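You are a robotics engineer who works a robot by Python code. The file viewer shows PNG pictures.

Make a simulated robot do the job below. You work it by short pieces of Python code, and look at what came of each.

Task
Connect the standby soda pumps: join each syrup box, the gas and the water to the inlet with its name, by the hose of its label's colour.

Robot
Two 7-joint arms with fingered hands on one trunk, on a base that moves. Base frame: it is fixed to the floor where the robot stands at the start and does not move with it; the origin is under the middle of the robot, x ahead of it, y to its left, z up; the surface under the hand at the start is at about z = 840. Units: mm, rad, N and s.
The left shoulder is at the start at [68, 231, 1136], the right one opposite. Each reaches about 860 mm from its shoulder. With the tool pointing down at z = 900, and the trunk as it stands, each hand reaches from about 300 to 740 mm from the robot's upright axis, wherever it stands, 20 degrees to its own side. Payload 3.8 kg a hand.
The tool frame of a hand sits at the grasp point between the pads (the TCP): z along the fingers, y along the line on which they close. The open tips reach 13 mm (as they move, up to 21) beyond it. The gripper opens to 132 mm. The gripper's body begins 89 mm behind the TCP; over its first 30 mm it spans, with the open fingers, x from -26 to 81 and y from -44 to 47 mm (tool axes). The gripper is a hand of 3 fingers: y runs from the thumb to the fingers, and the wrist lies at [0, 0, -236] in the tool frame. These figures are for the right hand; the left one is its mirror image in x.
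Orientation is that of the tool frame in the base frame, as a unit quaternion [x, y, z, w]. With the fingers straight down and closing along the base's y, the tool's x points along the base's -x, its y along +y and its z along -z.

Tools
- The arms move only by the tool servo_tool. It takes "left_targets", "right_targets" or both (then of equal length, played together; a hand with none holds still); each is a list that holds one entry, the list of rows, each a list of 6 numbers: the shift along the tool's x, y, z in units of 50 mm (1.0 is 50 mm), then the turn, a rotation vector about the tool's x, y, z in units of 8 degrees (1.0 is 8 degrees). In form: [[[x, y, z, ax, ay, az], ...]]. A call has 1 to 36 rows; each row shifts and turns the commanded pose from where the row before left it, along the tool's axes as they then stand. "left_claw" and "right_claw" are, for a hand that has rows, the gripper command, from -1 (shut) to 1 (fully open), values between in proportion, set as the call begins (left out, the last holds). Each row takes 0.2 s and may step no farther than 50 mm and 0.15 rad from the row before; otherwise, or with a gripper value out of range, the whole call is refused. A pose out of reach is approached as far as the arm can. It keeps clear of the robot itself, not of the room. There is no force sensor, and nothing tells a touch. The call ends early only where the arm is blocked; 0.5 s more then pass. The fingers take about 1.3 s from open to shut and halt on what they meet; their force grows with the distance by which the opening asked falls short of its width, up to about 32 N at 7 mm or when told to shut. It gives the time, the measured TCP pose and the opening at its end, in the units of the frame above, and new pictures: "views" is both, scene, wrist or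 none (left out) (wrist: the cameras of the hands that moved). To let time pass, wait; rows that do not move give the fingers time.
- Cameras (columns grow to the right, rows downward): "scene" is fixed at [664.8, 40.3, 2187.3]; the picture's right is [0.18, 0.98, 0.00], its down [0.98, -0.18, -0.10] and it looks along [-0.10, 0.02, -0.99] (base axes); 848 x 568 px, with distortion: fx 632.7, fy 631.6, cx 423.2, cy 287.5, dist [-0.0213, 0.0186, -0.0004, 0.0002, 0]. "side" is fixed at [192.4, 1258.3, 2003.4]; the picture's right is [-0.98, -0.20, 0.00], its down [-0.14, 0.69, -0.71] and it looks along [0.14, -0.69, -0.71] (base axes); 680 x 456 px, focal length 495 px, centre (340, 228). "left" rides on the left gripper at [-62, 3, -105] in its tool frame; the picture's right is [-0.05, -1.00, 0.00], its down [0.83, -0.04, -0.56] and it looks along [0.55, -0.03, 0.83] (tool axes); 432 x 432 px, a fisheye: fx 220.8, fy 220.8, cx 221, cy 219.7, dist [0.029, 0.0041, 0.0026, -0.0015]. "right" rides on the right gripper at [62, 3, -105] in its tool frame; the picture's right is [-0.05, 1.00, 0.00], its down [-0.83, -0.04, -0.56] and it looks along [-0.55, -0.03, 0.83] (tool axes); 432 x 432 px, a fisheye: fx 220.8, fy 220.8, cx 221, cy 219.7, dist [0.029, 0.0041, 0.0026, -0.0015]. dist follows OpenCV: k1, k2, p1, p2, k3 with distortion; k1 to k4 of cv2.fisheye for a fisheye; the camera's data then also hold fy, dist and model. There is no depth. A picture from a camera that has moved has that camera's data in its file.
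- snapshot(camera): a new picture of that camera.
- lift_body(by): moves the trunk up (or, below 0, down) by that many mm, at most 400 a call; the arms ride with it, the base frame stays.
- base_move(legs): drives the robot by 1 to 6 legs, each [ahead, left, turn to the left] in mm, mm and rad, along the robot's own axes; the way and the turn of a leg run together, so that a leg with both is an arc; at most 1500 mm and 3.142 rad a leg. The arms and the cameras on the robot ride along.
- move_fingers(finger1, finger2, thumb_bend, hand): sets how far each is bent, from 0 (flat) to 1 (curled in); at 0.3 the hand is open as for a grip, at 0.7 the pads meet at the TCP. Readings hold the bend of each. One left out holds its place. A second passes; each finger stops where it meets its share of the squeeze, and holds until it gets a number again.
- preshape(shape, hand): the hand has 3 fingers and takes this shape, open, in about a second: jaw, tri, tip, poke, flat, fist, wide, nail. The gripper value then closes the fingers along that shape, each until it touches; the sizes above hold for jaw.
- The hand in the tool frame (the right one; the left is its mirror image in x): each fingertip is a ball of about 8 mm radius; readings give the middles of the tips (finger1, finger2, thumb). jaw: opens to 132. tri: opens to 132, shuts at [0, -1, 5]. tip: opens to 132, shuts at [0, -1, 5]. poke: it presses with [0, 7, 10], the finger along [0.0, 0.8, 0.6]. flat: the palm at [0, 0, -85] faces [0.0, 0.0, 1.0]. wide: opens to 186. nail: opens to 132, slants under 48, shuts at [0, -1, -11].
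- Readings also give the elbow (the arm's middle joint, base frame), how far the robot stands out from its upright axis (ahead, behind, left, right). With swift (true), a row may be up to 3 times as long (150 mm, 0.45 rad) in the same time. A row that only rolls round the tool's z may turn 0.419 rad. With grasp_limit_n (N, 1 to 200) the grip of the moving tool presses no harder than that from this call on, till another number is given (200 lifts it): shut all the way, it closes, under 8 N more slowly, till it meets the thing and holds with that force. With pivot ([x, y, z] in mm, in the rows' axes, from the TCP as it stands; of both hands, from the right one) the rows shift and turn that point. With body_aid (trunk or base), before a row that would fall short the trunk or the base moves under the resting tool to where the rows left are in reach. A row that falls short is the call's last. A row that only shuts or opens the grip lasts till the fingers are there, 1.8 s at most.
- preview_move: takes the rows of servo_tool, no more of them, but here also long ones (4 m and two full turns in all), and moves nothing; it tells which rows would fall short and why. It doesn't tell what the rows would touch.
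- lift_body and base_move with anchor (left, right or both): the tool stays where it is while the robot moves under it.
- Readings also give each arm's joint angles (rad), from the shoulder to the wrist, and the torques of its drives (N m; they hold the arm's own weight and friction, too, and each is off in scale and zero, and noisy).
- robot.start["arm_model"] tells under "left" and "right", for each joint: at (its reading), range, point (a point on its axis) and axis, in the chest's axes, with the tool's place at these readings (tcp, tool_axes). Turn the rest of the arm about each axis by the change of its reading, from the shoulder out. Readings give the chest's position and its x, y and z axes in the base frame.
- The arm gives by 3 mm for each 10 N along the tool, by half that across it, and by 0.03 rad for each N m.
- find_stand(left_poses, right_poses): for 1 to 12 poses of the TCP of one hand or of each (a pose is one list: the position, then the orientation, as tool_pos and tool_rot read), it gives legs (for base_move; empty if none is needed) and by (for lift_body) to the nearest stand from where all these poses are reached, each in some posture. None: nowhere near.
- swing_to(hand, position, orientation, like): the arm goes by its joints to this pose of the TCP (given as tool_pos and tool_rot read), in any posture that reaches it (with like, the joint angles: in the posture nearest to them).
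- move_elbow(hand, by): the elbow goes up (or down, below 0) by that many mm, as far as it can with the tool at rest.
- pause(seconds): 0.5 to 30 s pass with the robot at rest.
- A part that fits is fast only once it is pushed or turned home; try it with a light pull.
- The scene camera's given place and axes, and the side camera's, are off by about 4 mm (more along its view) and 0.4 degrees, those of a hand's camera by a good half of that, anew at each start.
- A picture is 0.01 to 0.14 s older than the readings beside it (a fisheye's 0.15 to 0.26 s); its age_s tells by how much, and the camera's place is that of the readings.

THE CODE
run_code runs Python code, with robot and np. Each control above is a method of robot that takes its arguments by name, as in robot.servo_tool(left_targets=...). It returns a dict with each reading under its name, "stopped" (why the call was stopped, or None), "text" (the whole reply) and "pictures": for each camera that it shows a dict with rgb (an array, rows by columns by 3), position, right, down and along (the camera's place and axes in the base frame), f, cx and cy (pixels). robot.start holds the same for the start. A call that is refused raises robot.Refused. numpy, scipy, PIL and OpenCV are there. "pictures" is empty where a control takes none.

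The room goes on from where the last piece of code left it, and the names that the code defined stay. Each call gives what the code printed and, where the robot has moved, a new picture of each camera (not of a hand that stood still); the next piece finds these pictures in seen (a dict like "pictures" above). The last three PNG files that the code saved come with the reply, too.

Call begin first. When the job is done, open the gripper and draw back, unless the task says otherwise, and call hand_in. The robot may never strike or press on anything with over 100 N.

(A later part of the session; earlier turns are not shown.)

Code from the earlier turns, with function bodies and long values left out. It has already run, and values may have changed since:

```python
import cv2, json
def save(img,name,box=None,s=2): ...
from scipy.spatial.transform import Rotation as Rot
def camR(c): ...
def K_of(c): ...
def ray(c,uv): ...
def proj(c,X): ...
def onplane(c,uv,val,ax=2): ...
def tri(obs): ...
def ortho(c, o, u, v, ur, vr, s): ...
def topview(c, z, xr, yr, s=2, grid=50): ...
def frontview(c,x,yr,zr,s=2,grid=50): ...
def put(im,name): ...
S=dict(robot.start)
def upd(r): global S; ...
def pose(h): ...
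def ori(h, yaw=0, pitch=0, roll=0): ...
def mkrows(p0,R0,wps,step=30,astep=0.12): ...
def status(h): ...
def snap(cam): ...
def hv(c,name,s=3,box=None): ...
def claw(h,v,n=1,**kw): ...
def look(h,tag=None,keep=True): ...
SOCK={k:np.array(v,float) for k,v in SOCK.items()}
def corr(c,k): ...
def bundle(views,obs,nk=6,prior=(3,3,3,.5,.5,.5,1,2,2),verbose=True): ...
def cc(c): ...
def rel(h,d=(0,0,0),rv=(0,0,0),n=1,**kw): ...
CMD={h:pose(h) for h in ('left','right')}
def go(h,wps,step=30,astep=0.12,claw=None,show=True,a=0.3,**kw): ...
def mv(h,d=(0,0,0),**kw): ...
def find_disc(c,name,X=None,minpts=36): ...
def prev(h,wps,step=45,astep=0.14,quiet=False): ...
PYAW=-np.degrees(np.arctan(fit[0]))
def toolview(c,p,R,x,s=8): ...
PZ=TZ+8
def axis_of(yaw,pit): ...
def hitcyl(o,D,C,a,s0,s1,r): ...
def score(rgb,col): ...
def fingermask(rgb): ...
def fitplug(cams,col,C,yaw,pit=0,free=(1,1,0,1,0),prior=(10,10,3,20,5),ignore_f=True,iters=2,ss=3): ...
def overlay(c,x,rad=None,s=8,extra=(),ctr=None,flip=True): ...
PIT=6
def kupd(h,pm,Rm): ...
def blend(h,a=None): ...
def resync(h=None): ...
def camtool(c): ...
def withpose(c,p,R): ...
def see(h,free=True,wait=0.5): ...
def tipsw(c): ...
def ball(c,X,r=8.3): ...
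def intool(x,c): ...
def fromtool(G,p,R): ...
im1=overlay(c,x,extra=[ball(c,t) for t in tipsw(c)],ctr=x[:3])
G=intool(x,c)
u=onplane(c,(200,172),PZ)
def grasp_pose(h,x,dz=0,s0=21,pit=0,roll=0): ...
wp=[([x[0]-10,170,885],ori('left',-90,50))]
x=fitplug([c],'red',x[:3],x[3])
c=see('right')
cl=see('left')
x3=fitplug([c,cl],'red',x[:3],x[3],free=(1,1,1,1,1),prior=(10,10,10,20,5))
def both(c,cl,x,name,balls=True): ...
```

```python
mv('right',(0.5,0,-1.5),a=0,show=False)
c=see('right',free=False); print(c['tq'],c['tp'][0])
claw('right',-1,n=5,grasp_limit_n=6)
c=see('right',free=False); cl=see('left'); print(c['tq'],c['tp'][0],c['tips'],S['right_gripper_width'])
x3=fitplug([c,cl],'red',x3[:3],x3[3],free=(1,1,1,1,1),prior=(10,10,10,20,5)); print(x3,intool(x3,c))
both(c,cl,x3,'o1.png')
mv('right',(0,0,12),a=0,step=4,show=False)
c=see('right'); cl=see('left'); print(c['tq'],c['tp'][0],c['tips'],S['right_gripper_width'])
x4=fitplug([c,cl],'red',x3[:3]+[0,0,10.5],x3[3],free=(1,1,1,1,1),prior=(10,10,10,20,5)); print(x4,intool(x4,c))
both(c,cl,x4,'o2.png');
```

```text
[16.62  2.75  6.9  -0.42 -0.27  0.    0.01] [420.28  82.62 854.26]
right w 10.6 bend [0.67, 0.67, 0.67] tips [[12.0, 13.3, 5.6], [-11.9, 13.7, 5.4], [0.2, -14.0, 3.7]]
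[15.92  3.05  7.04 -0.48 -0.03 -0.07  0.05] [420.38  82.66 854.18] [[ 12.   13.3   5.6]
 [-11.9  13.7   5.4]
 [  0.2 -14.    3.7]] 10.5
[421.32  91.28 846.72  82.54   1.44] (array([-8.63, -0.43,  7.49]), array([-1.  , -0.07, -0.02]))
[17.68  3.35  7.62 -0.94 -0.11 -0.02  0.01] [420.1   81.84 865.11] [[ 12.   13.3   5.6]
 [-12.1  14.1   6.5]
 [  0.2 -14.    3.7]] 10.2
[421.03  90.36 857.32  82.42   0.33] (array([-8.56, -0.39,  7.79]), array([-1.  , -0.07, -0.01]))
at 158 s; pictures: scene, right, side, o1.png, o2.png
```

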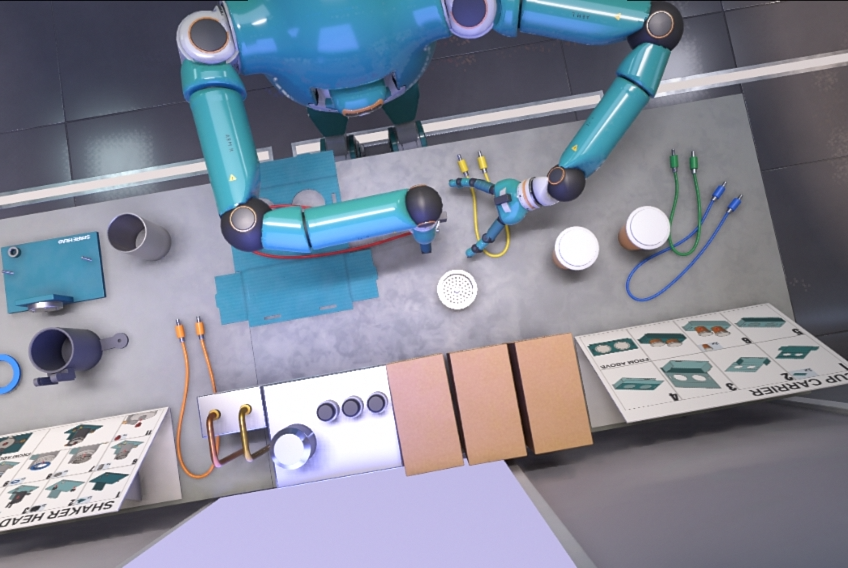

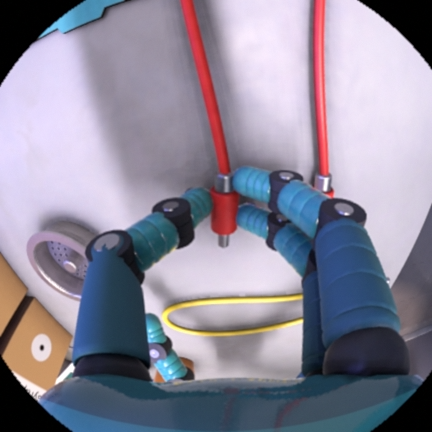

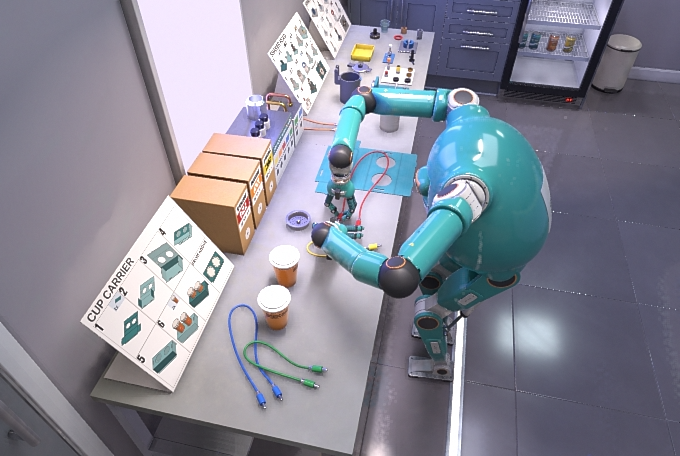

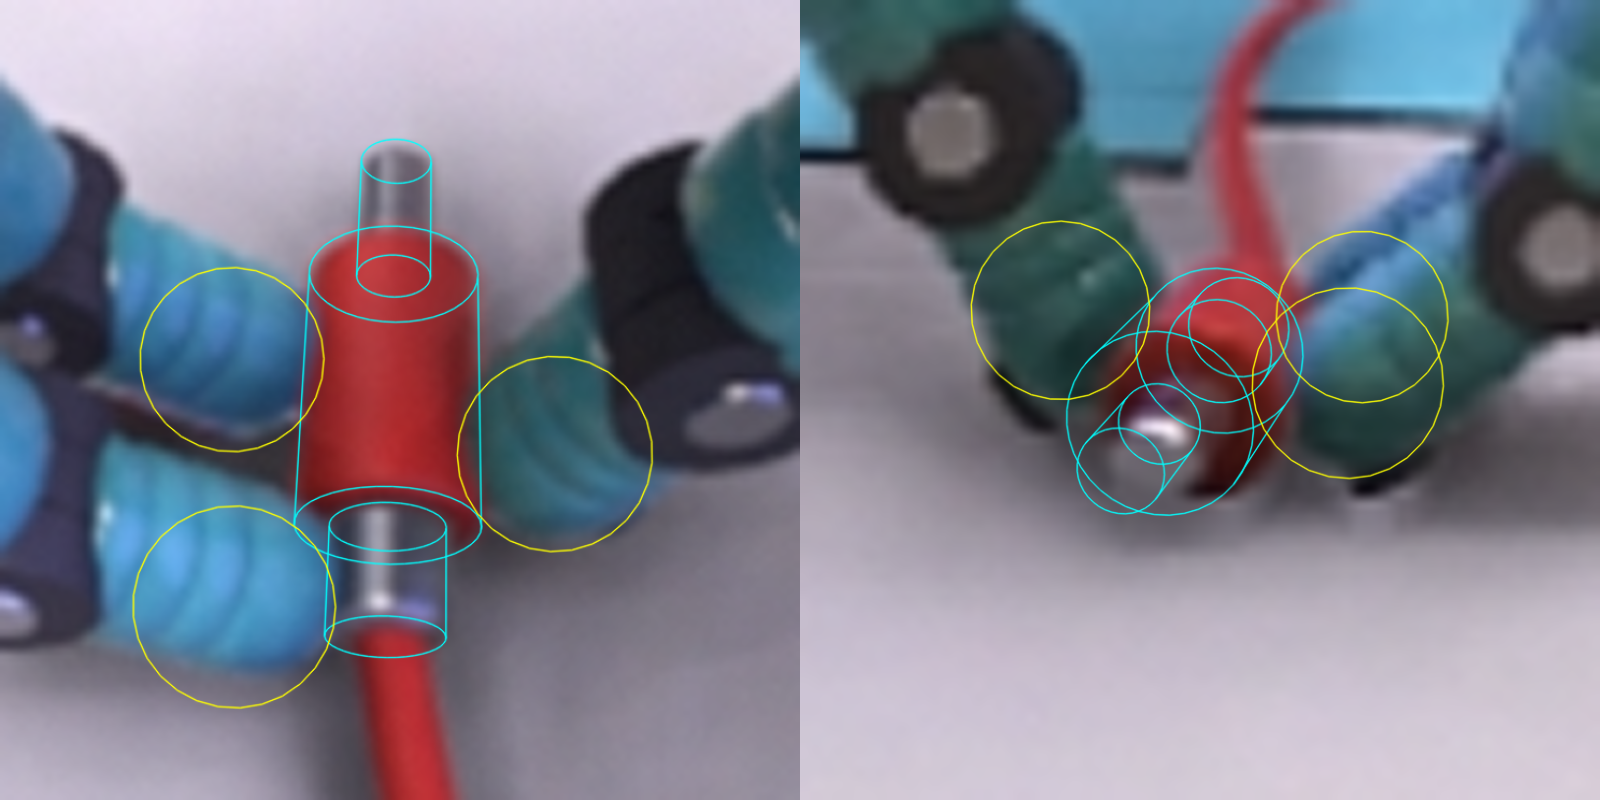

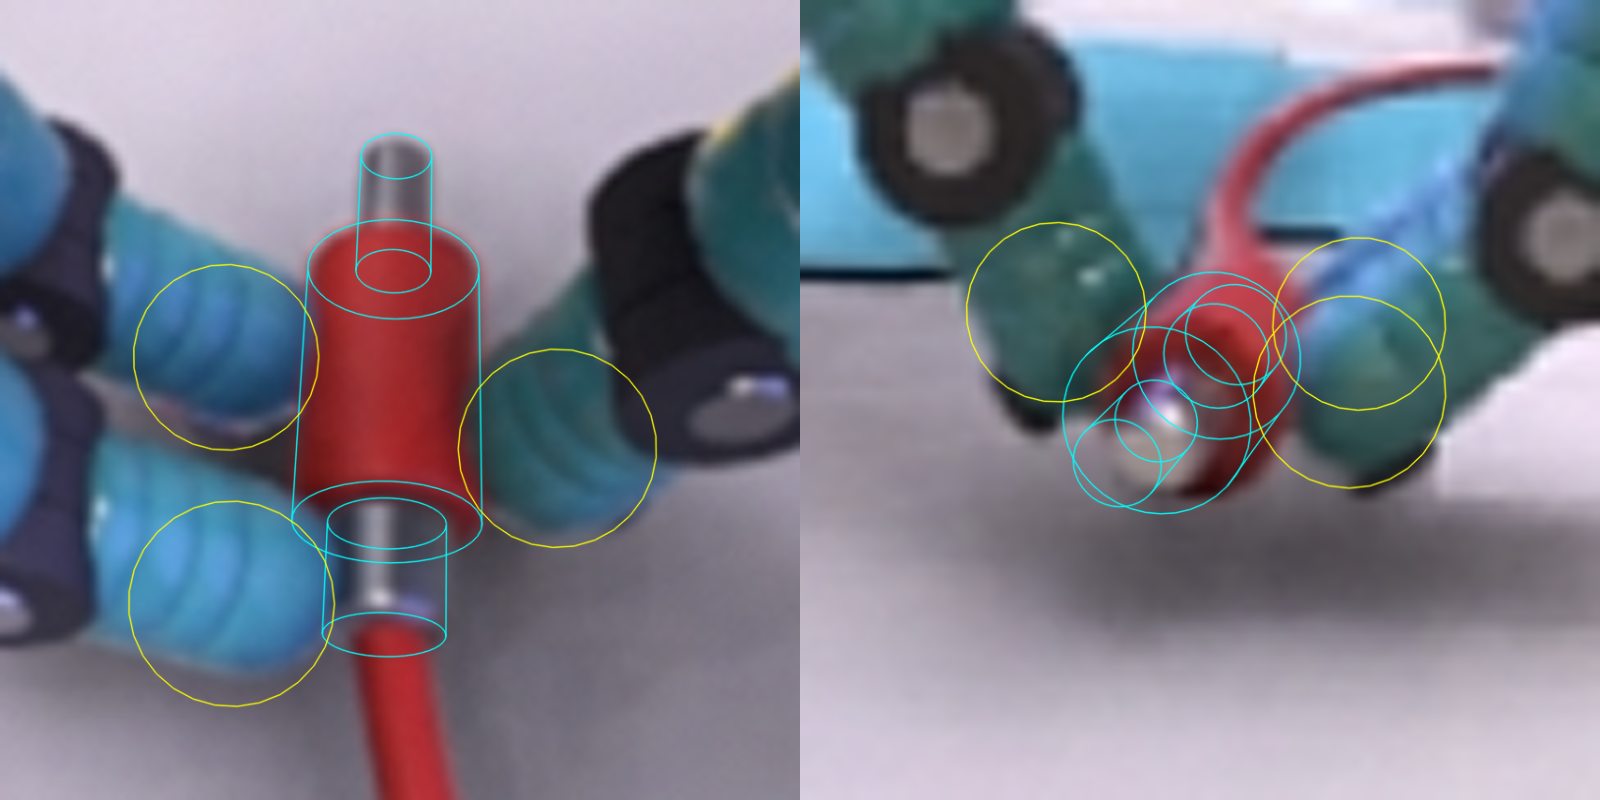

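```python
for F in (6,6,12,12,20,20):
    claw('right',-1,n=2,grasp_limit_n=F)
    upd(robot.pause(seconds=6))
    c=see('right'); cl=see('left',wait=0)
    x4=fitplug([c,cl],'red',x4[:3],x4[3],x4[4],free=(1,1,1,1,1),prior=(10,10,10,20,5)); print(F,x4,intool(x4,c)[0],S['right_gripper_width'])
    if S['right_gripper_width']<9: break
both(c,cl,x4,'o2.png',balls=False);
```

```text
right w 10.2 bend [0.67, 0.66, 0.67] tips [[12.0, 13.3, 5.6], [-12.1, 14.1, 6.5], [0.2, -14.0, 3.7]]
6 [421.3   90.48 856.99  82.41   0.32] [-8.69 -0.65  8.12] 10.1
right w 10.1 bend [0.68, 0.67, 0.67] tips [[12.0, 11.5, 5.4], [-11.7, 13.1, 5.4], [0.2, -14.0, 3.7]]
6 [421.58  90.56 856.98  81.9    1.15] [-8.79 -0.92  8.13] 10.1
right w 10.1 bend [0.68, 0.67, 0.67] tips [[12.0, 11.5, 5.4], [-11.9, 11.5, 4.8], [-0.1, -13.8, 3.4]]
12 [421.42  90.44 857.39  82.25   1.49] [-8.66 -0.77  7.72] 10.0
right w 10.0 bend [0.68, 0.67, 0.67] tips [[12.0, 11.5, 5.4], [-11.8, 13.4, 5.1], [-0.1, -13.8, 3.4]]
12 [421.31  90.81 856.63  83.23   0.43] [-9.02 -0.64  8.49] 9.8
right w 9.9 bend [0.68, 0.67, 0.67] tips [[11.4, 11.2, 4.4], [-11.7, 12.7, 5.0], [-0.4, -12.3, 3.7]]
20 [421.26  90.78 856.98  82.67   1.59] [-8.99 -0.58  8.14] 10.1
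right w 10.1 bend [0.68, 0.67, 0.67] tips [[11.4, 11.2, 4.4], [-11.7, 12.7, 5.0], [-0.4, -12.3, 3.7]]
20 [421.27  90.74 857.04  82.67   1.31] [-8.96 -0.6   8.07] 10.1
at 201 s; pictures: scene, side, o2.png
```

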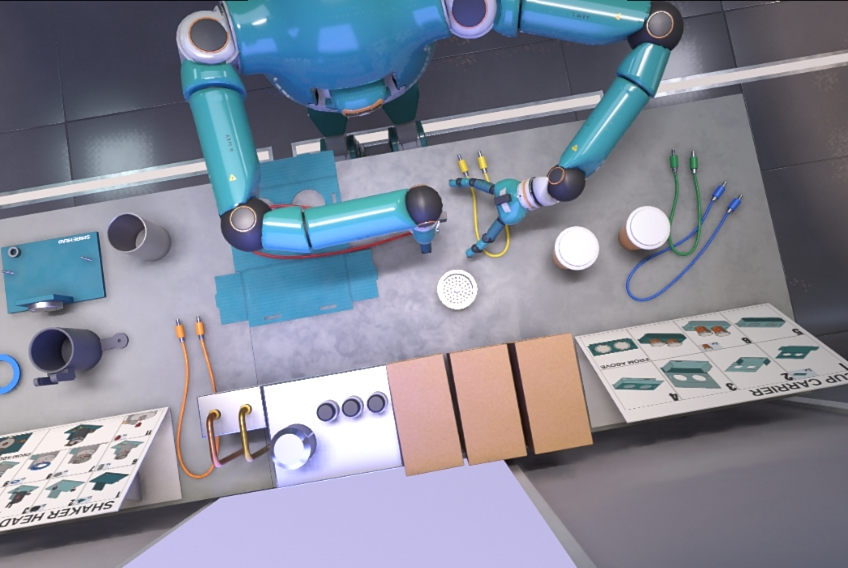

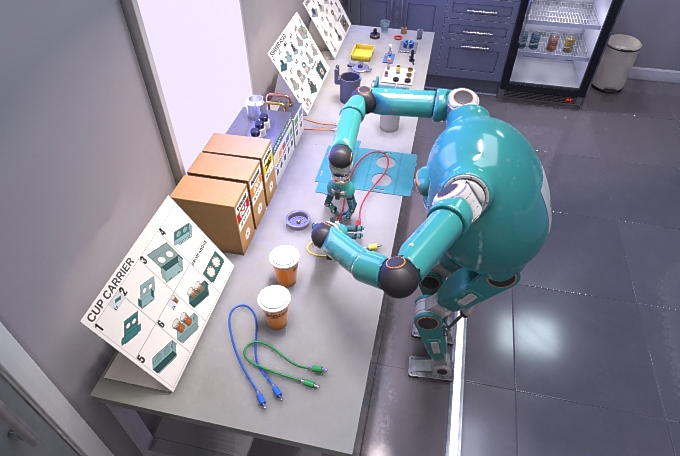

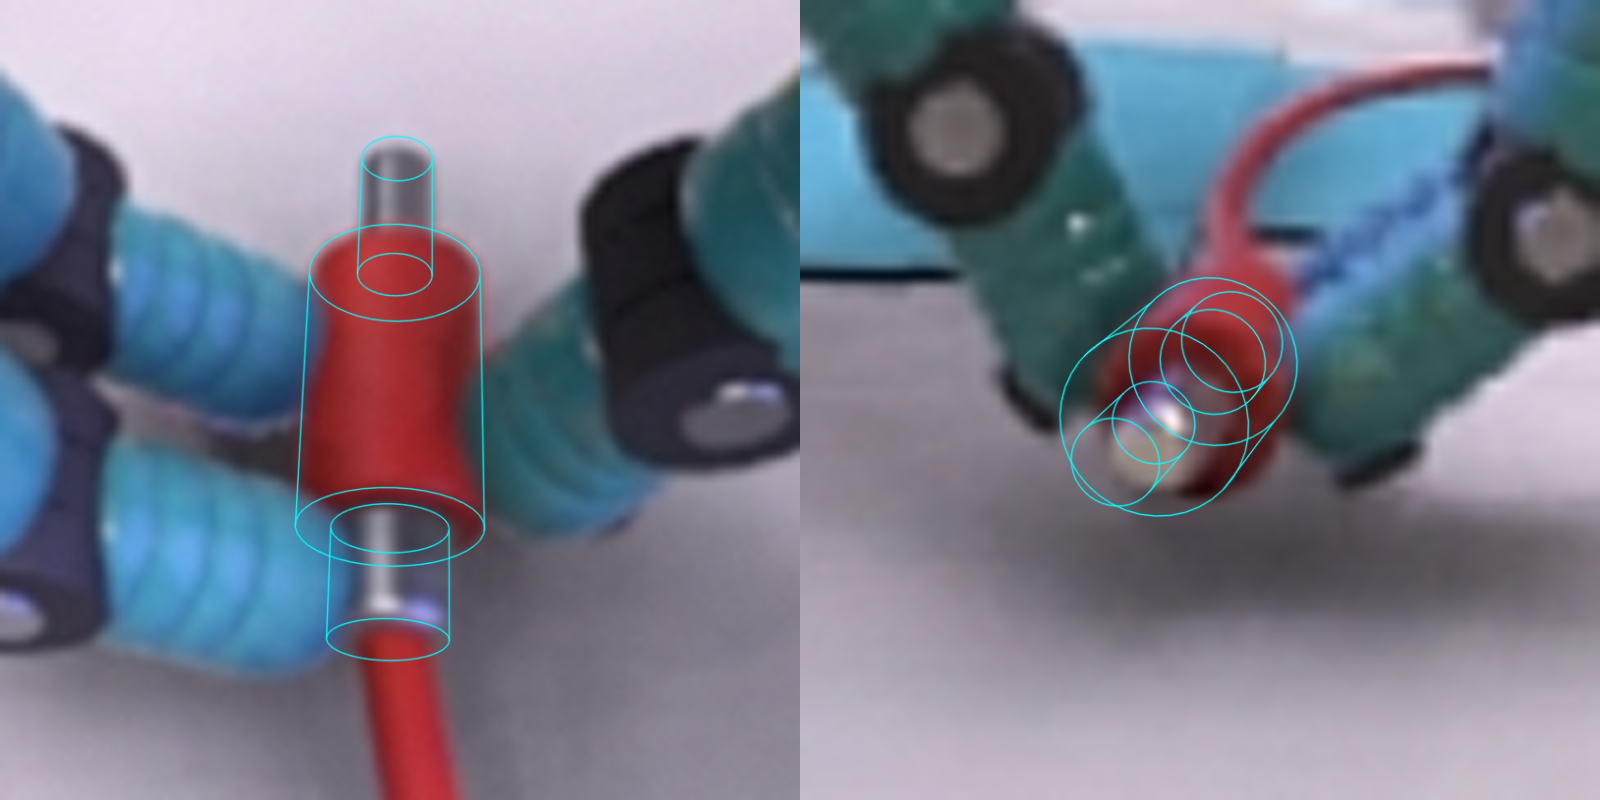

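```python
G=intool(x4,c); print(G)
claw('right',-1,n=1,grasp_limit_n=14)
go('left',[([400,220,1000],ori('left',-90,45))],show=False)
def ins_pose(h,G,name,gap,pit=None,dy=0,dz=0):
    # hand pose with the stem's tip 'gap' mm in front of the socket and the plug along its axis (hand pitch forced if pit is given)
    n=axis_of(PYAW,0)
    a=ori(h).apply(G[1]); yaw=PYAW-np.degrees(np.arctan2(a[1],a[0])); p0=-np.degrees(np.arcsin(a[2]))
    R=ori(h,yaw,p0 if pit is None else pit)
    tip=SOCK[name]-gap*n+np.array([0,dy,dz])
    return tip-R.apply(G[0]+27*G[1]),R
pre=ins_pose('right',G,'COLA',45,pit=0); print(pre[0])
p,R=CMD['right']
wp=[(p+[0,0,45],R),([500,30,910],ori('right',55,0)),([570,-90,905],ori('right',20,0)),pre]
if prev('right',wp):
    go('right',wp,step=12,astep=0.07)
    c=see('right'); x=fromtool(G,*c['tp']); x2=fitplug([c],'red',x[:3],x[3],x[4],free=(1,1,0,1,0)); print(x,x2)
    put(overlay(c,x),'o1.png')
```

```text
(array([-8.96, -0.6 ,  8.07]), array([-1.  , -0.06, -0.02]))
right w 9.9 bend [0.68, 0.67, 0.67] tips [[12.4, 12.3, 4.1], [-11.7, 12.7, 5.0], [-0.4, -12.3, 3.7]]
[ 595.6  -152.86  898.46]
13 rows: every row is in reach
right pos [ 597.3 -153.5  898.8] yaw/roll/pitch [2.52 0.23 0.01] w 10.0 q [ 1.87  0.89 -1.32  1.32  1.65 -1.55 -0.78] elbow [374.9, -356.8, 1139.1] t 209.5
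[ 605.7  -153.05  891.16   -1.01    1.31] [ 606.07 -152.92  891.16   -1.08    1.31]
at 210 s; pictures: scene, right, left, side, o1.png
```

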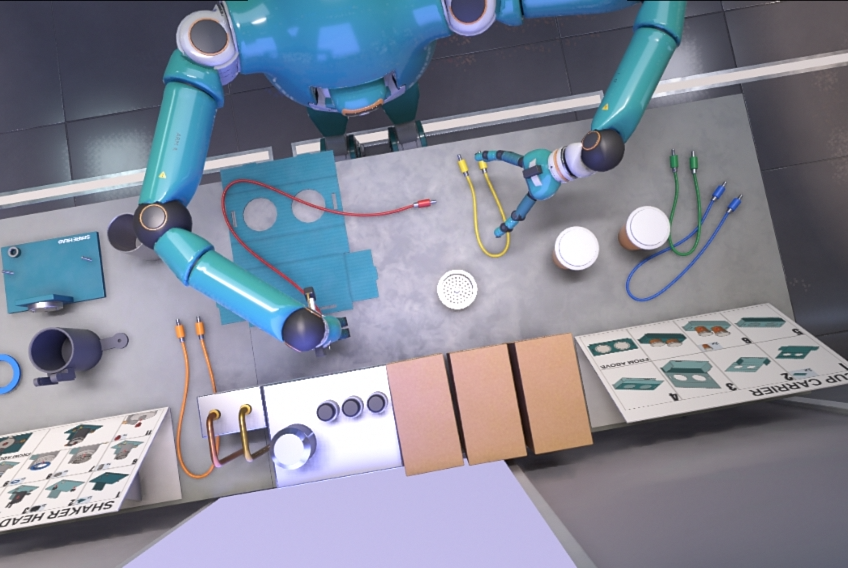

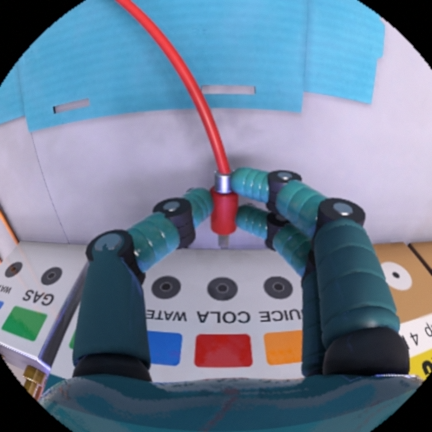

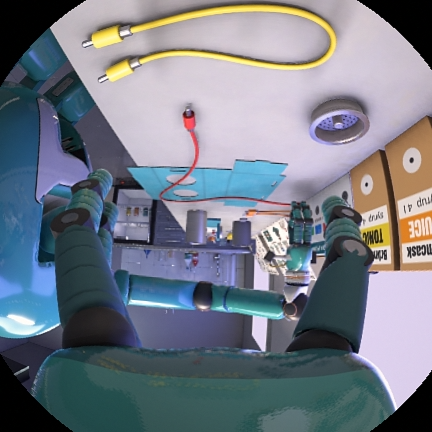

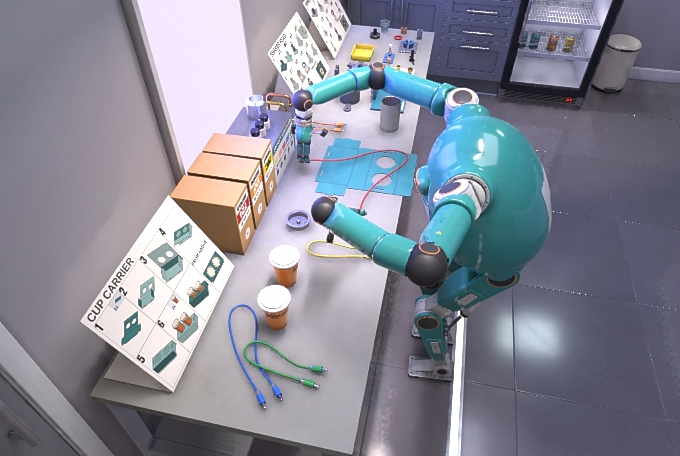

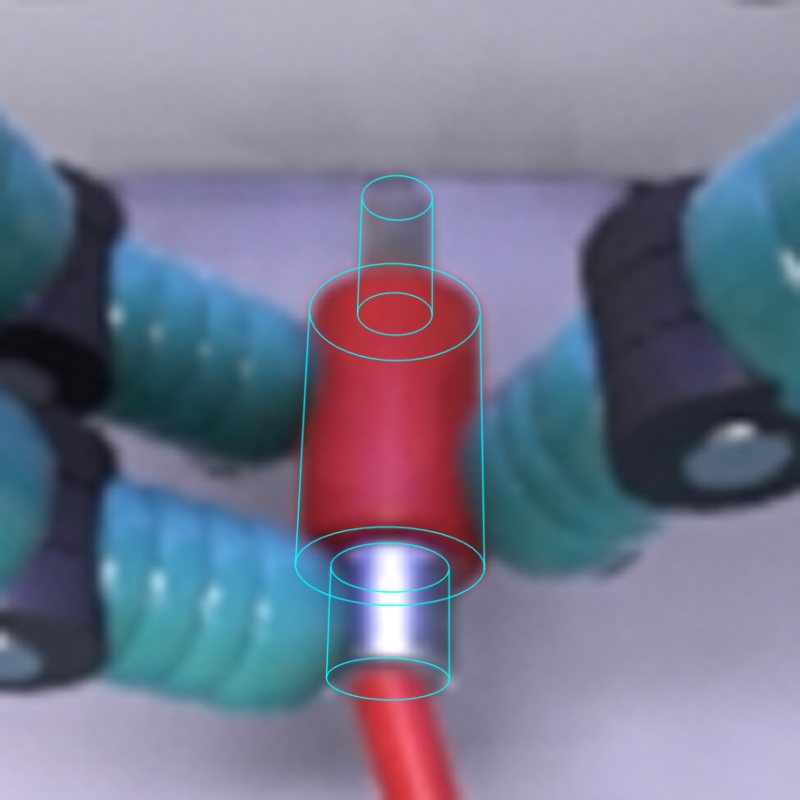

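```python
wp=[([530,60,990],ori('left',-75,45)),([578,-35,900],ori('left',-75,48))]
if prev('left',wp):
    go('left',wp,step=20)
    c=see('right'); cl=see('left')
    x=fromtool(G,*c['tp'])
    def sideview(c,y,xr,zr,s=6,grid=10):
        im=ortho(c,[0,y,0],[1,0,0],[0,0,-1],xr,(-zr[1],-zr[0]),s).copy(); ov=im.copy()
        for a in np.arange(np.ceil(xr[0]/grid)*grid,xr[1],grid):
            u=int((a-xr[0])*s); cv2.line(ov,(u,0),(u,im.shape[0]),(255,255,0),1)
            for q in (im,ov): cv2.putText(q,str(int(a)),(u+2,12),0,0.4,(255,0,255),1)
        for z in np.arange(np.ceil(zr[0]/grid)*grid,zr[1],grid):
            v=int((zr[1]-z)*s); cv2.line(ov,(0,v),(im.shape[1],v),(255,255,0),1)
            for q in (im,ov): cv2.putText(q,str(int(z)),(2,v-2),0,0.4,(255,0,255),1)
        return cv2.addWeighted(im,0.75,ov,0.25,0)
    put(sideview(cl,-153,(500,720),(850,1180),s=4,grid=20),'side1.png')
    print(x)
    put(overlay(cl,x,rad=50,ctr=x[:3]+[30,0,0],extra=[SOCK['COLA']+12*np.array([[0,np.cos(t),np.sin(t)] for t in np.linspace(0,6.28,30)])]),'o1.png')
```

```text
9 rows: every row is in reach
left pos [578.4 -34.3 899. ] yaw/roll/pitch [-75.23  -0.14  47.74] w 131.9 q [ 1.68  0.91 -1.27  1.61 -1.36  0.68  1.18] elbow [365.8, 378.8, 1088.3] t 214.1
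[ 605.7  -153.05  891.16   -1.01    1.31]
at 215 s; pictures: scene, left, side, side1.png, o1.png
```

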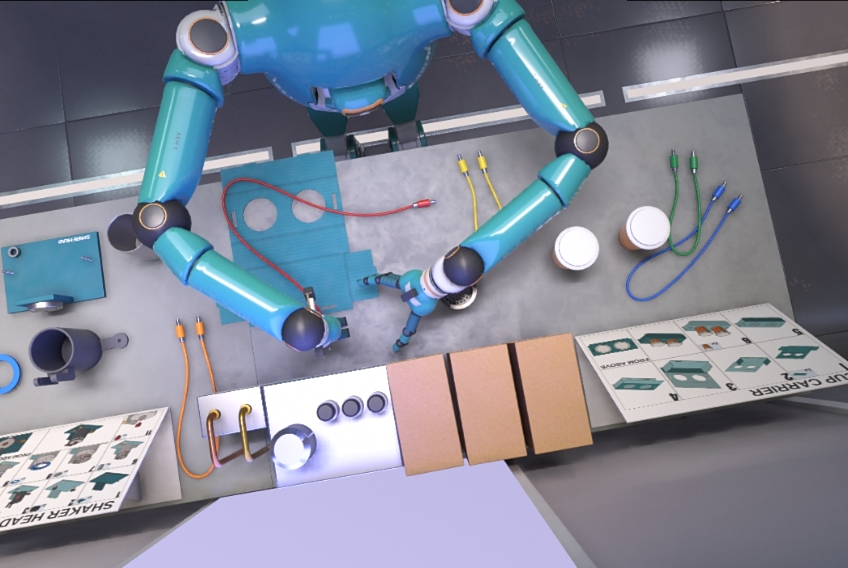

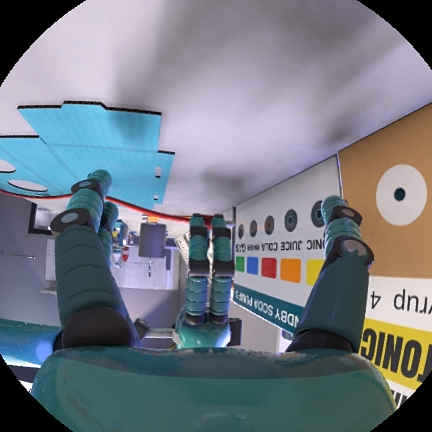

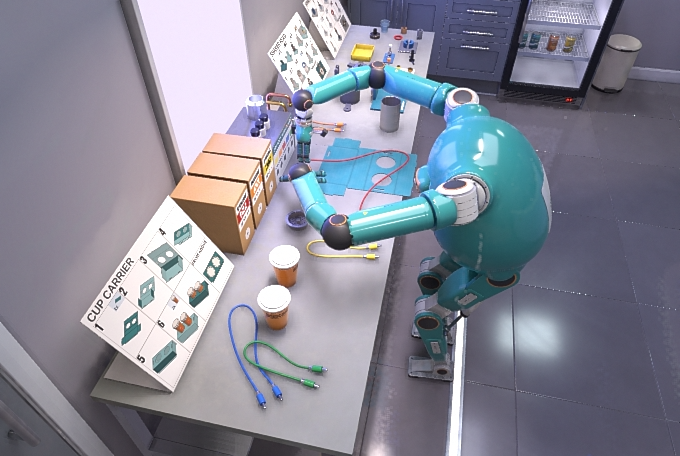

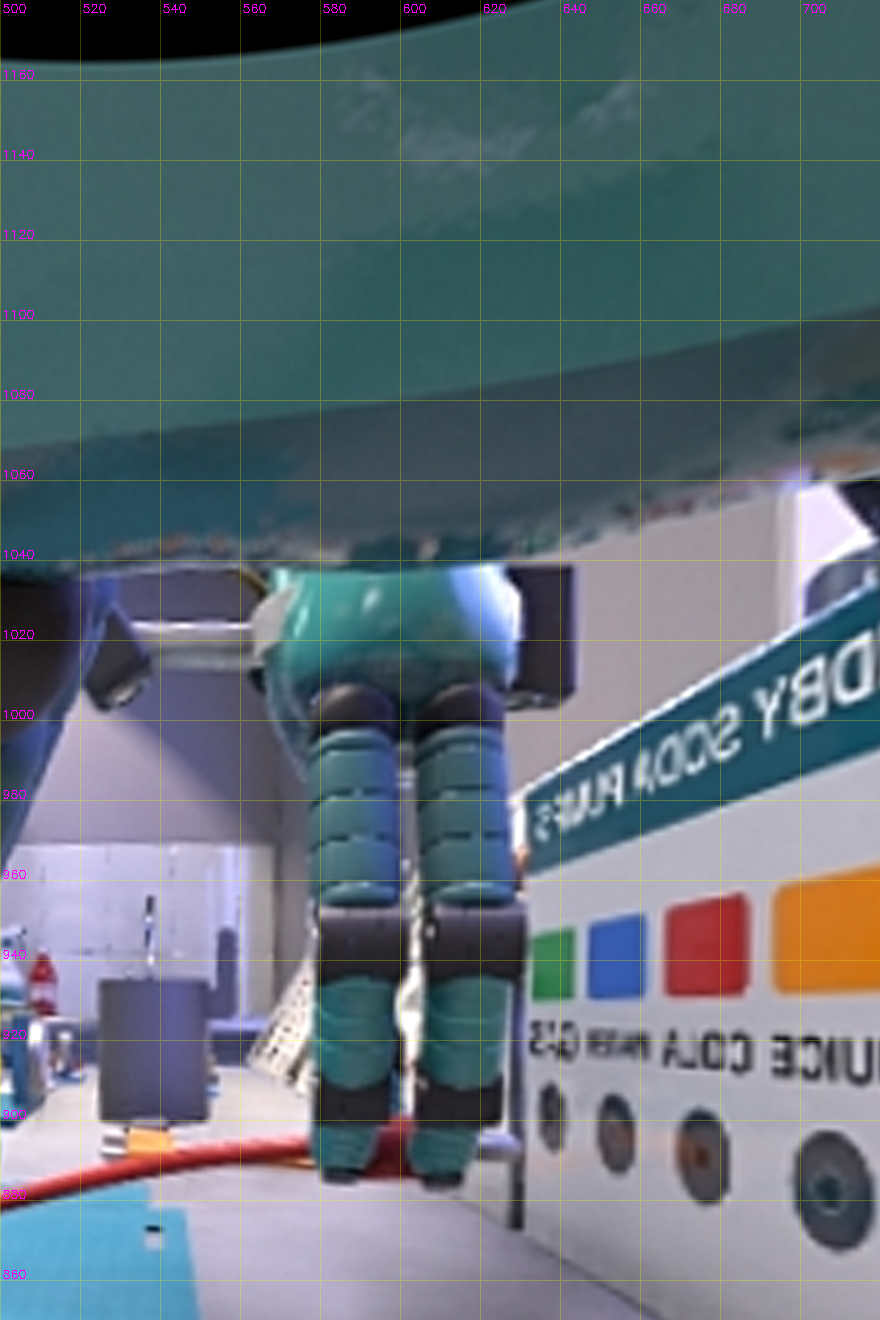

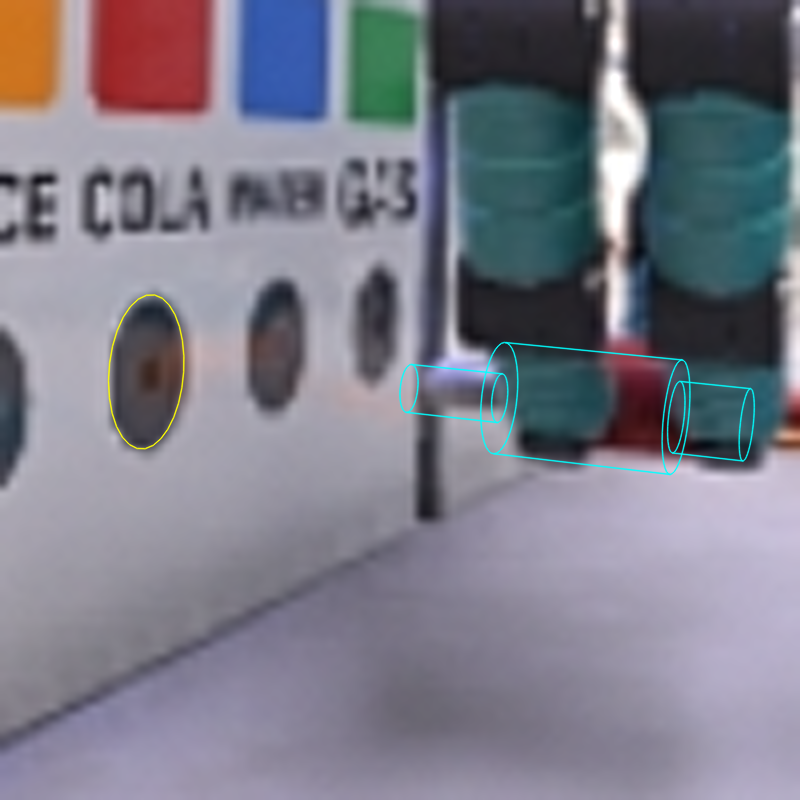

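```python
AM=robot.start['arm_model']
def fk(h,q=None):
    m=AM[h]; q=np.array(S[h+'_joint angles'] if q is None else q)
    R=Rot.identity(); t=np.zeros(3); pts=[]; axs=[]
    for j in range(7):
        a=np.array(m['axis'][j]); P=np.array(m['point'][j])
        pts.append(R.apply(P)+t); axs.append(R.apply(a))
        Rj=Rot.from_rotvec(a*(q[j]-m['at'][j])); t=t+R.apply(P-Rj.apply(P)); R=R*Rj
    C=np.array(S['chest axes']).T; o=np.array(S['chest position'])
    return o+C@(R.apply(m['tcp'])+t),np.array(pts)@C.T+o,np.array(axs)@C.T
def force(h,tq0,tq=None):
    tcp,pts,axs=fk(h); J=np.cross(axs,(tcp-pts)/1000)
    d=(np.array(S[h+'_joint torques']) if tq is None else tq)-tq0; w=1/np.array([.4,.4,.3,.25,.08,.08,.08])
    return np.linalg.lstsq(J*w[:,None],d*w,rcond=None)[0]   # force the hand puts on the world
def ring(name,r=None):
    r=r or (19 if name[0]=='b' else 12)
    return SOCK[name]+r*np.array([[0,np.cos(t),np.sin(t)] for t in np.linspace(0,6.283,40)])
# shift the in-hand estimate along the right camera's line of sight
p,R=CMD['right']; cpos=R.inv().apply(c['position']-p); d=(G[0]-cpos); d/=np.linalg.norm(d)
G=(G[0]-2.2*d,G[1]); print(G)
go('right',[ins_pose('right',G,'COLA',20,pit=0)],step=5)
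c=see('right'); o=find_disc(c,'COLA'); print(o[1]-SOCK['COLA'] if o else None); tq0=c['tq']
for gap in (16,13,11,9.5,8,6.5,5):
    go('right',[ins_pose('right',G,'COLA',gap,pit=0)],step=2,a=0,show=False)
    c=see('right',free=False); F=force('right',tq0); print(gap,'F',F,'dev',c['tp'][0]-CMD['right'][0])
    if F[0]>4: break
cl=see('left'); c=see('right'); x=fromtool(G,*c['tp'])
put(np.hstack([overlay(c,x,ctr=x[:3]+[15,0,0],extra=[ring('COLA'),ring('COLA',3.5)]),overlay(cl,x,rad=35,ctr=x[:3]+[20,0,0],extra=[ring('COLA'),ring('COLA',3.5)])]),'o1.png')
put(sideview(cl,-153,(560,720),(850,1080),s=4,grid=20),'side1.png')
```

```text
(array([-7.82, -0.57,  6.19]), array([-1.  , -0.06, -0.02]))
right pos [ 622.2 -154.3  895.9] yaw/roll/pitch [2.75 0.11 0.  ] w 10.0 q [ 1.89  0.82 -1.34  1.16  1.65 -1.54 -0.87] elbow [384.7, -336.3, 1138.4] t 216.6
[0.   0.56 1.51]
16 F [-0.19 -0.01  0.49] dev [-0.32  0.96  0.65]
13 F [-0.08 -0.08  0.94] dev [-1.31 -0.95  0.64]
11 F [-0.11 -0.23  0.52] dev [-1.82 -1.07 -0.34]
9.5 F [-0.01  0.27  0.03] dev [-2.04 -1.27 -0.13]
8 F [-0.12 -0.11  0.56] dev [-1.63 -0.25  0.22]
6.5 F [-0.21 -0.06  0.45] dev [-0.29  0.09  0.9 ]
5 F [ 0.08 -0.25  0.34] dev [-0.46  0.06  0.25]
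at 226 s; pictures: scene, right, side, o1.png, side1.png
```

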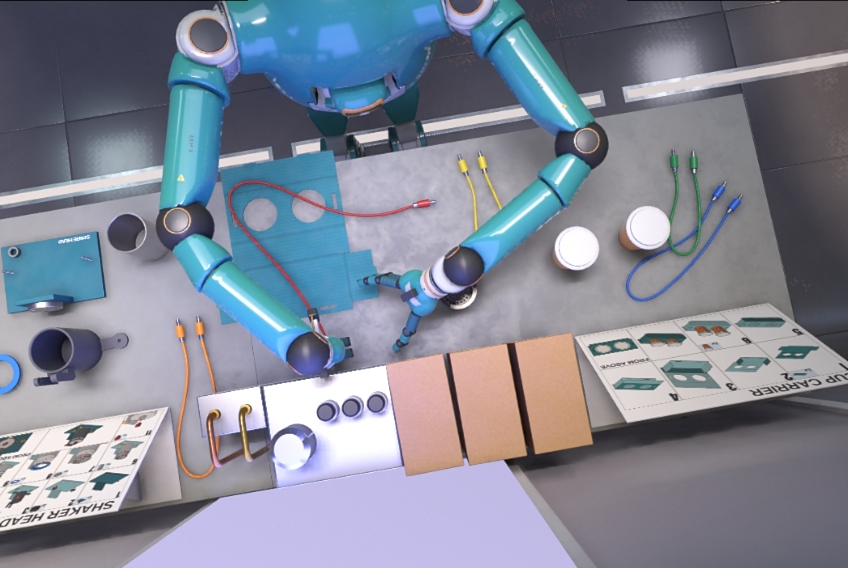

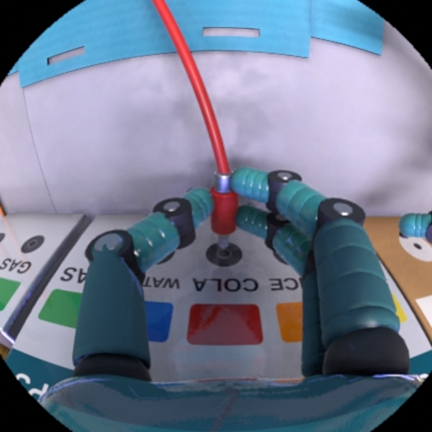

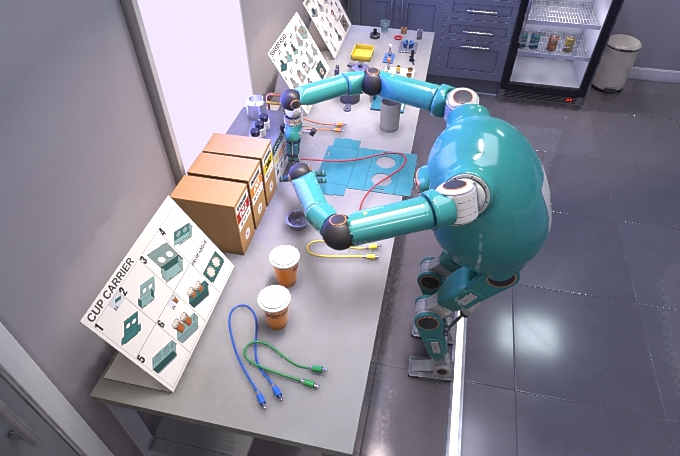

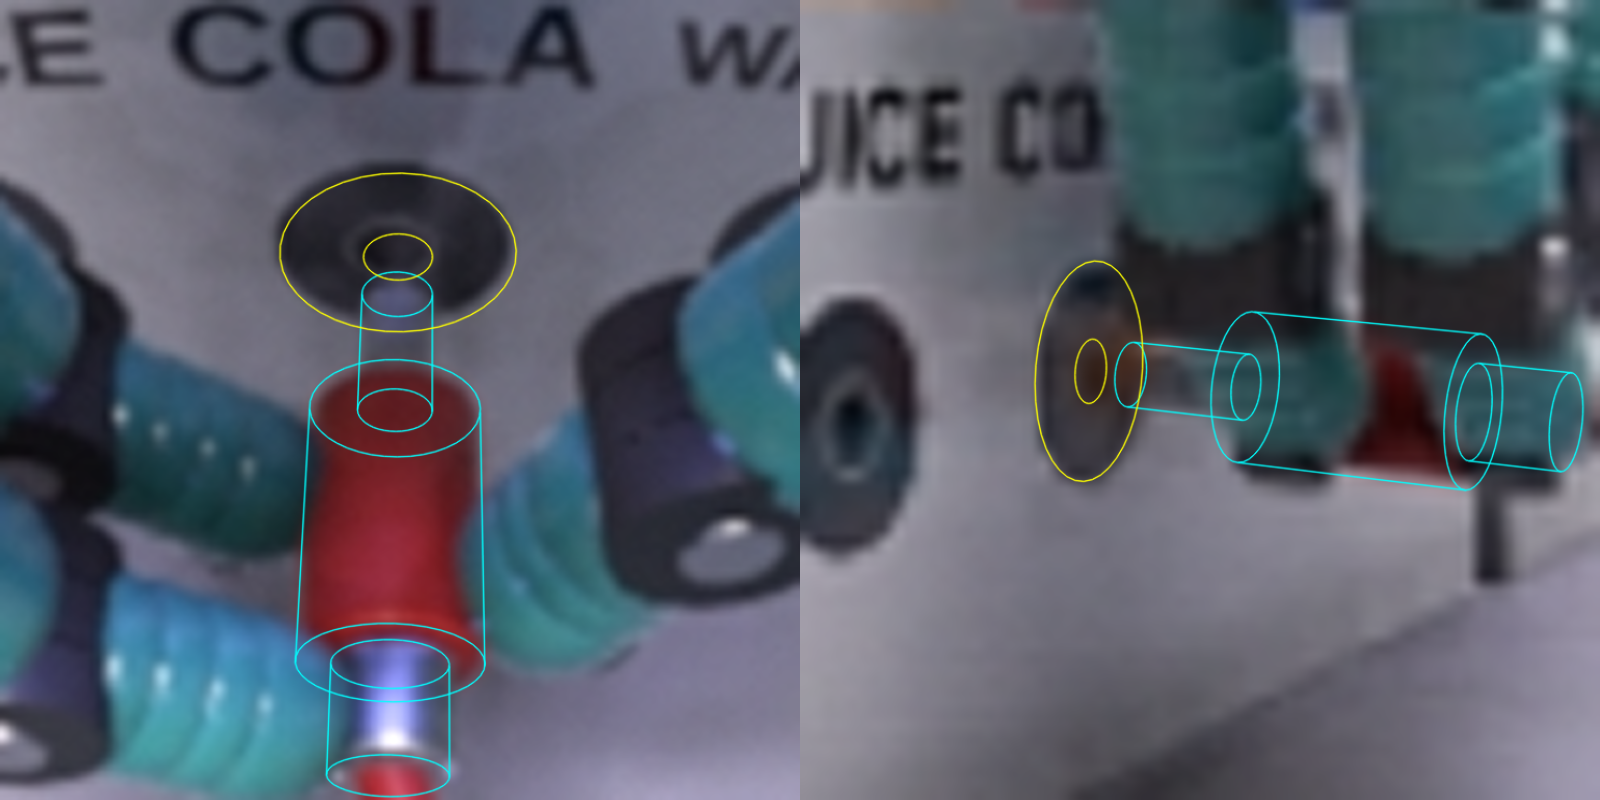

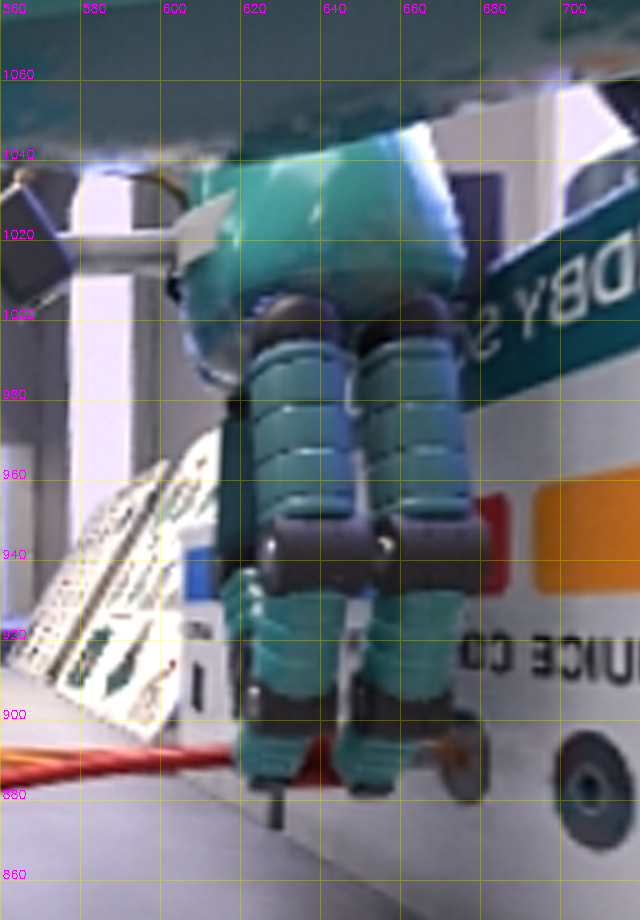

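```python
for gap in (3,1.5,0,-1.5,-3,-4.5,-6):
    go('right',[ins_pose('right',G,'COLA',gap,pit=0,dy=0.4,dz=0.4)],step=2,a=0,show=False)
    c=see('right',free=False); F=force('right',tq0); print(gap,'F',F,'dev',c['tp'][0]-CMD['right'][0],S['right_gripper_width'])
    if np.linalg.norm(F)>5: break
def report(c,name,G,cl=None,fn='o1.png'):
    x=fromtool(G,*c['tp']); ex=[ring(name),ring(name,3.5)]
    ims=[overlay(c,x,ctr=x[:3]+[10,0,0],extra=ex)]
    if cl is not None: ims.append(overlay(cl,x,rad=35,ctr=x[:3]+[20,0,0],extra=ex))
    put(np.hstack(ims),fn)
cl=see('left'); report(c,'COLA',G,cl)
```

```text
3 F [ 0.03 -0.22  0.26] dev [-1.36  0.27  0.37] 10.0
1.5 F [ 0.09 -0.11  0.41] dev [-0.63 -0.25  1.49] 10.0
0 F [-0.05  0.04  1.55] dev [-0.37 -0.82  0.35] 10.0
-1.5 F [0.01 0.05 1.13] dev [-1.29 -1.12 -0.03] 10.0
-3 F [ 0.34 -0.25  0.31] dev [-0.69 -0.6   0.3 ] 10.0
-4.5 F [ 0.76 -0.92  0.52] dev [-0.7  -0.58 -0.  ] 10.1
-6 F [ 1.99 -1.26  1.1 ] dev [-1.69 -0.63  0.42] 10.1
at 234 s; pictures: scene, right, side, o1.png
```

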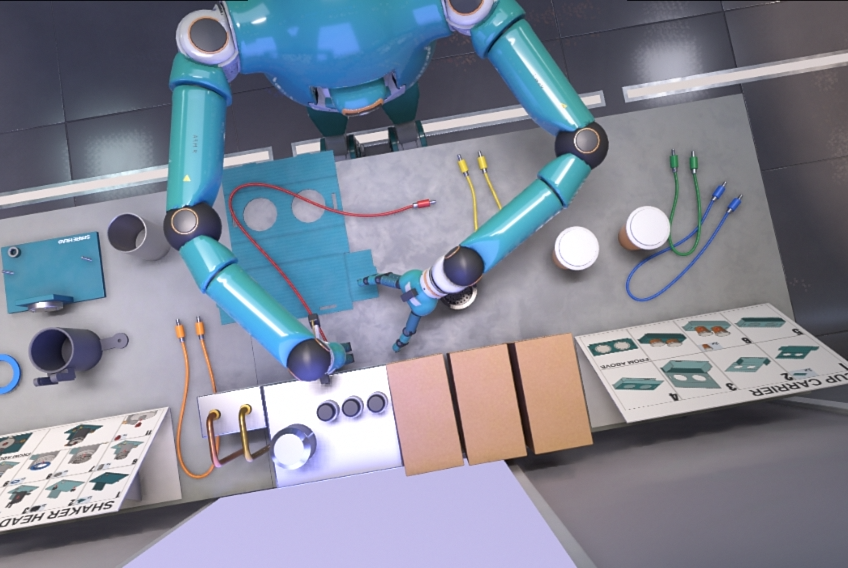

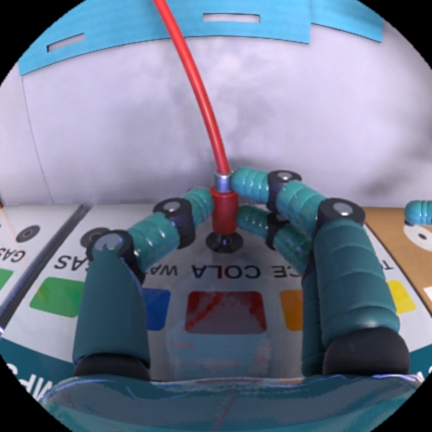

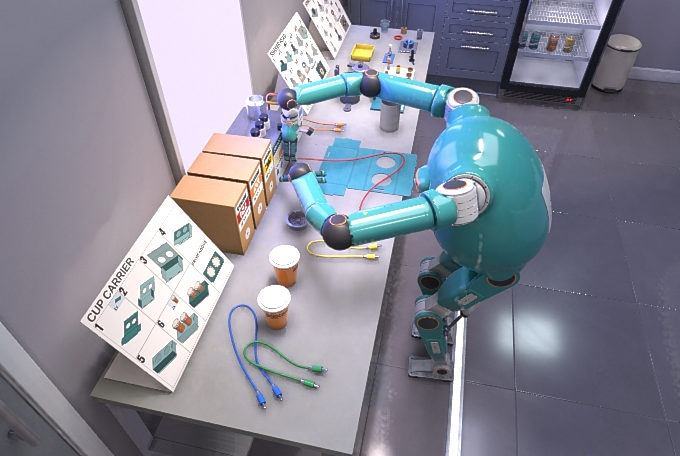

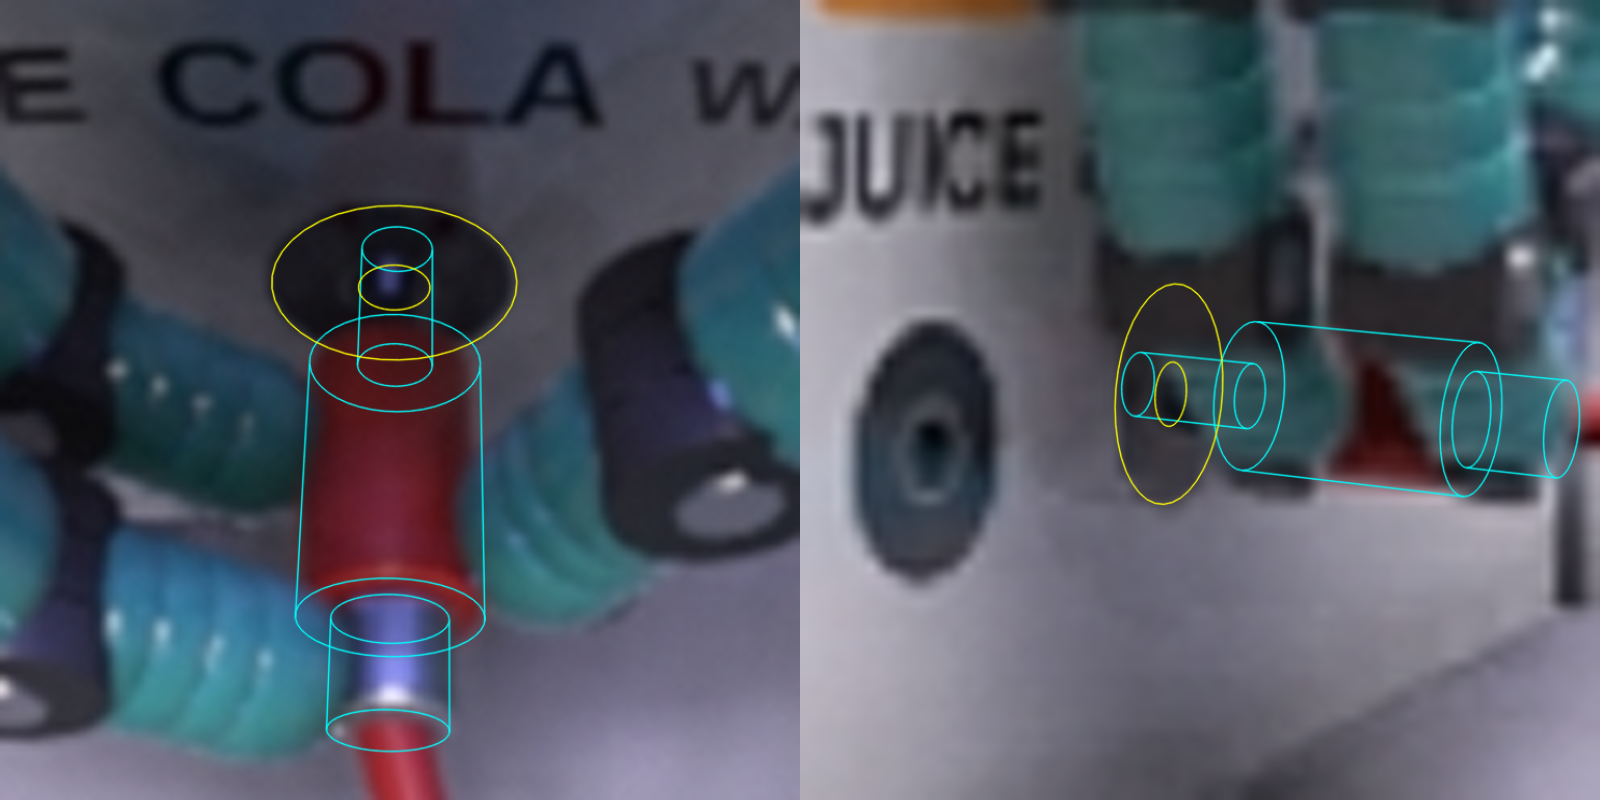

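```python
for gap,pit in ((-7.5,1),(-9,2),(-10.5,3),(-12,3.5),(-13.5,4),(-15,4),(-16.5,4)):
    go('right',[ins_pose('right',G,'COLA',gap,pit=pit,dy=0.6,dz=0.4+0.1*pit)],step=2,a=0,show=False)
    c=see('right',free=False); F=force('right',tq0); x=fromtool(G,*c['tp'])
    x2=fitplug([c],'red',x[:3],x[3],x[4],free=(1,1,0,1,0))
    print(gap,'F',F,'dev',c['tp'][0]-CMD['right'][0],S['right_gripper_width'],'front gap',round(SOCK['COLA'][0]-x2[0]-13,1),'slip',(x2-x)[[0,1,3]])
    if np.linalg.norm(F)>12: break
cl=see('left'); report(c,'COLA',G,cl)
```

```text
-7.5 F [ 2.69 -0.63  1.3 ] dev [-2.77 -1.11  0.72] 10.1 front gap 9.4 slip [-0.15  0.24  1.88]
-9 F [ 3.28 -0.8   0.14] dev [-0.8  -0.41  0.14] 10.1 front gap 6.0 slip [-0.18  0.37  2.17]
-10.5 F [ 3.31 -0.88  0.93] dev [-2.62 -1.44  0.14] 10.1 front gap 6.4 slip [-0.31  0.26  1.52]
-12 F [ 5.33 -1.26  1.37] dev [-2.89 -1.24  0.79] 10.1 front gap 5.4 slip [-0.54  0.18  1.12]
-13.5 F [ 6.91 -1.67  1.4 ] dev [-3.24  0.05  0.95] 10.1 front gap 4.4 slip [-0.73  0.22  1.49]
-15 F [ 8.98 -1.94  1.54] dev [-3.7  -0.92  1.36] 10.1 front gap 3.4 slip [-0.81  0.17  0.98]
-16.5 F [10.5  -2.14  1.15] dev [-4.75 -0.81  1.37] 10.1 front gap 3.2 slip [-0.97  0.05  0.79]
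at 241 s; pictures: scene, right, side, o1.png
```

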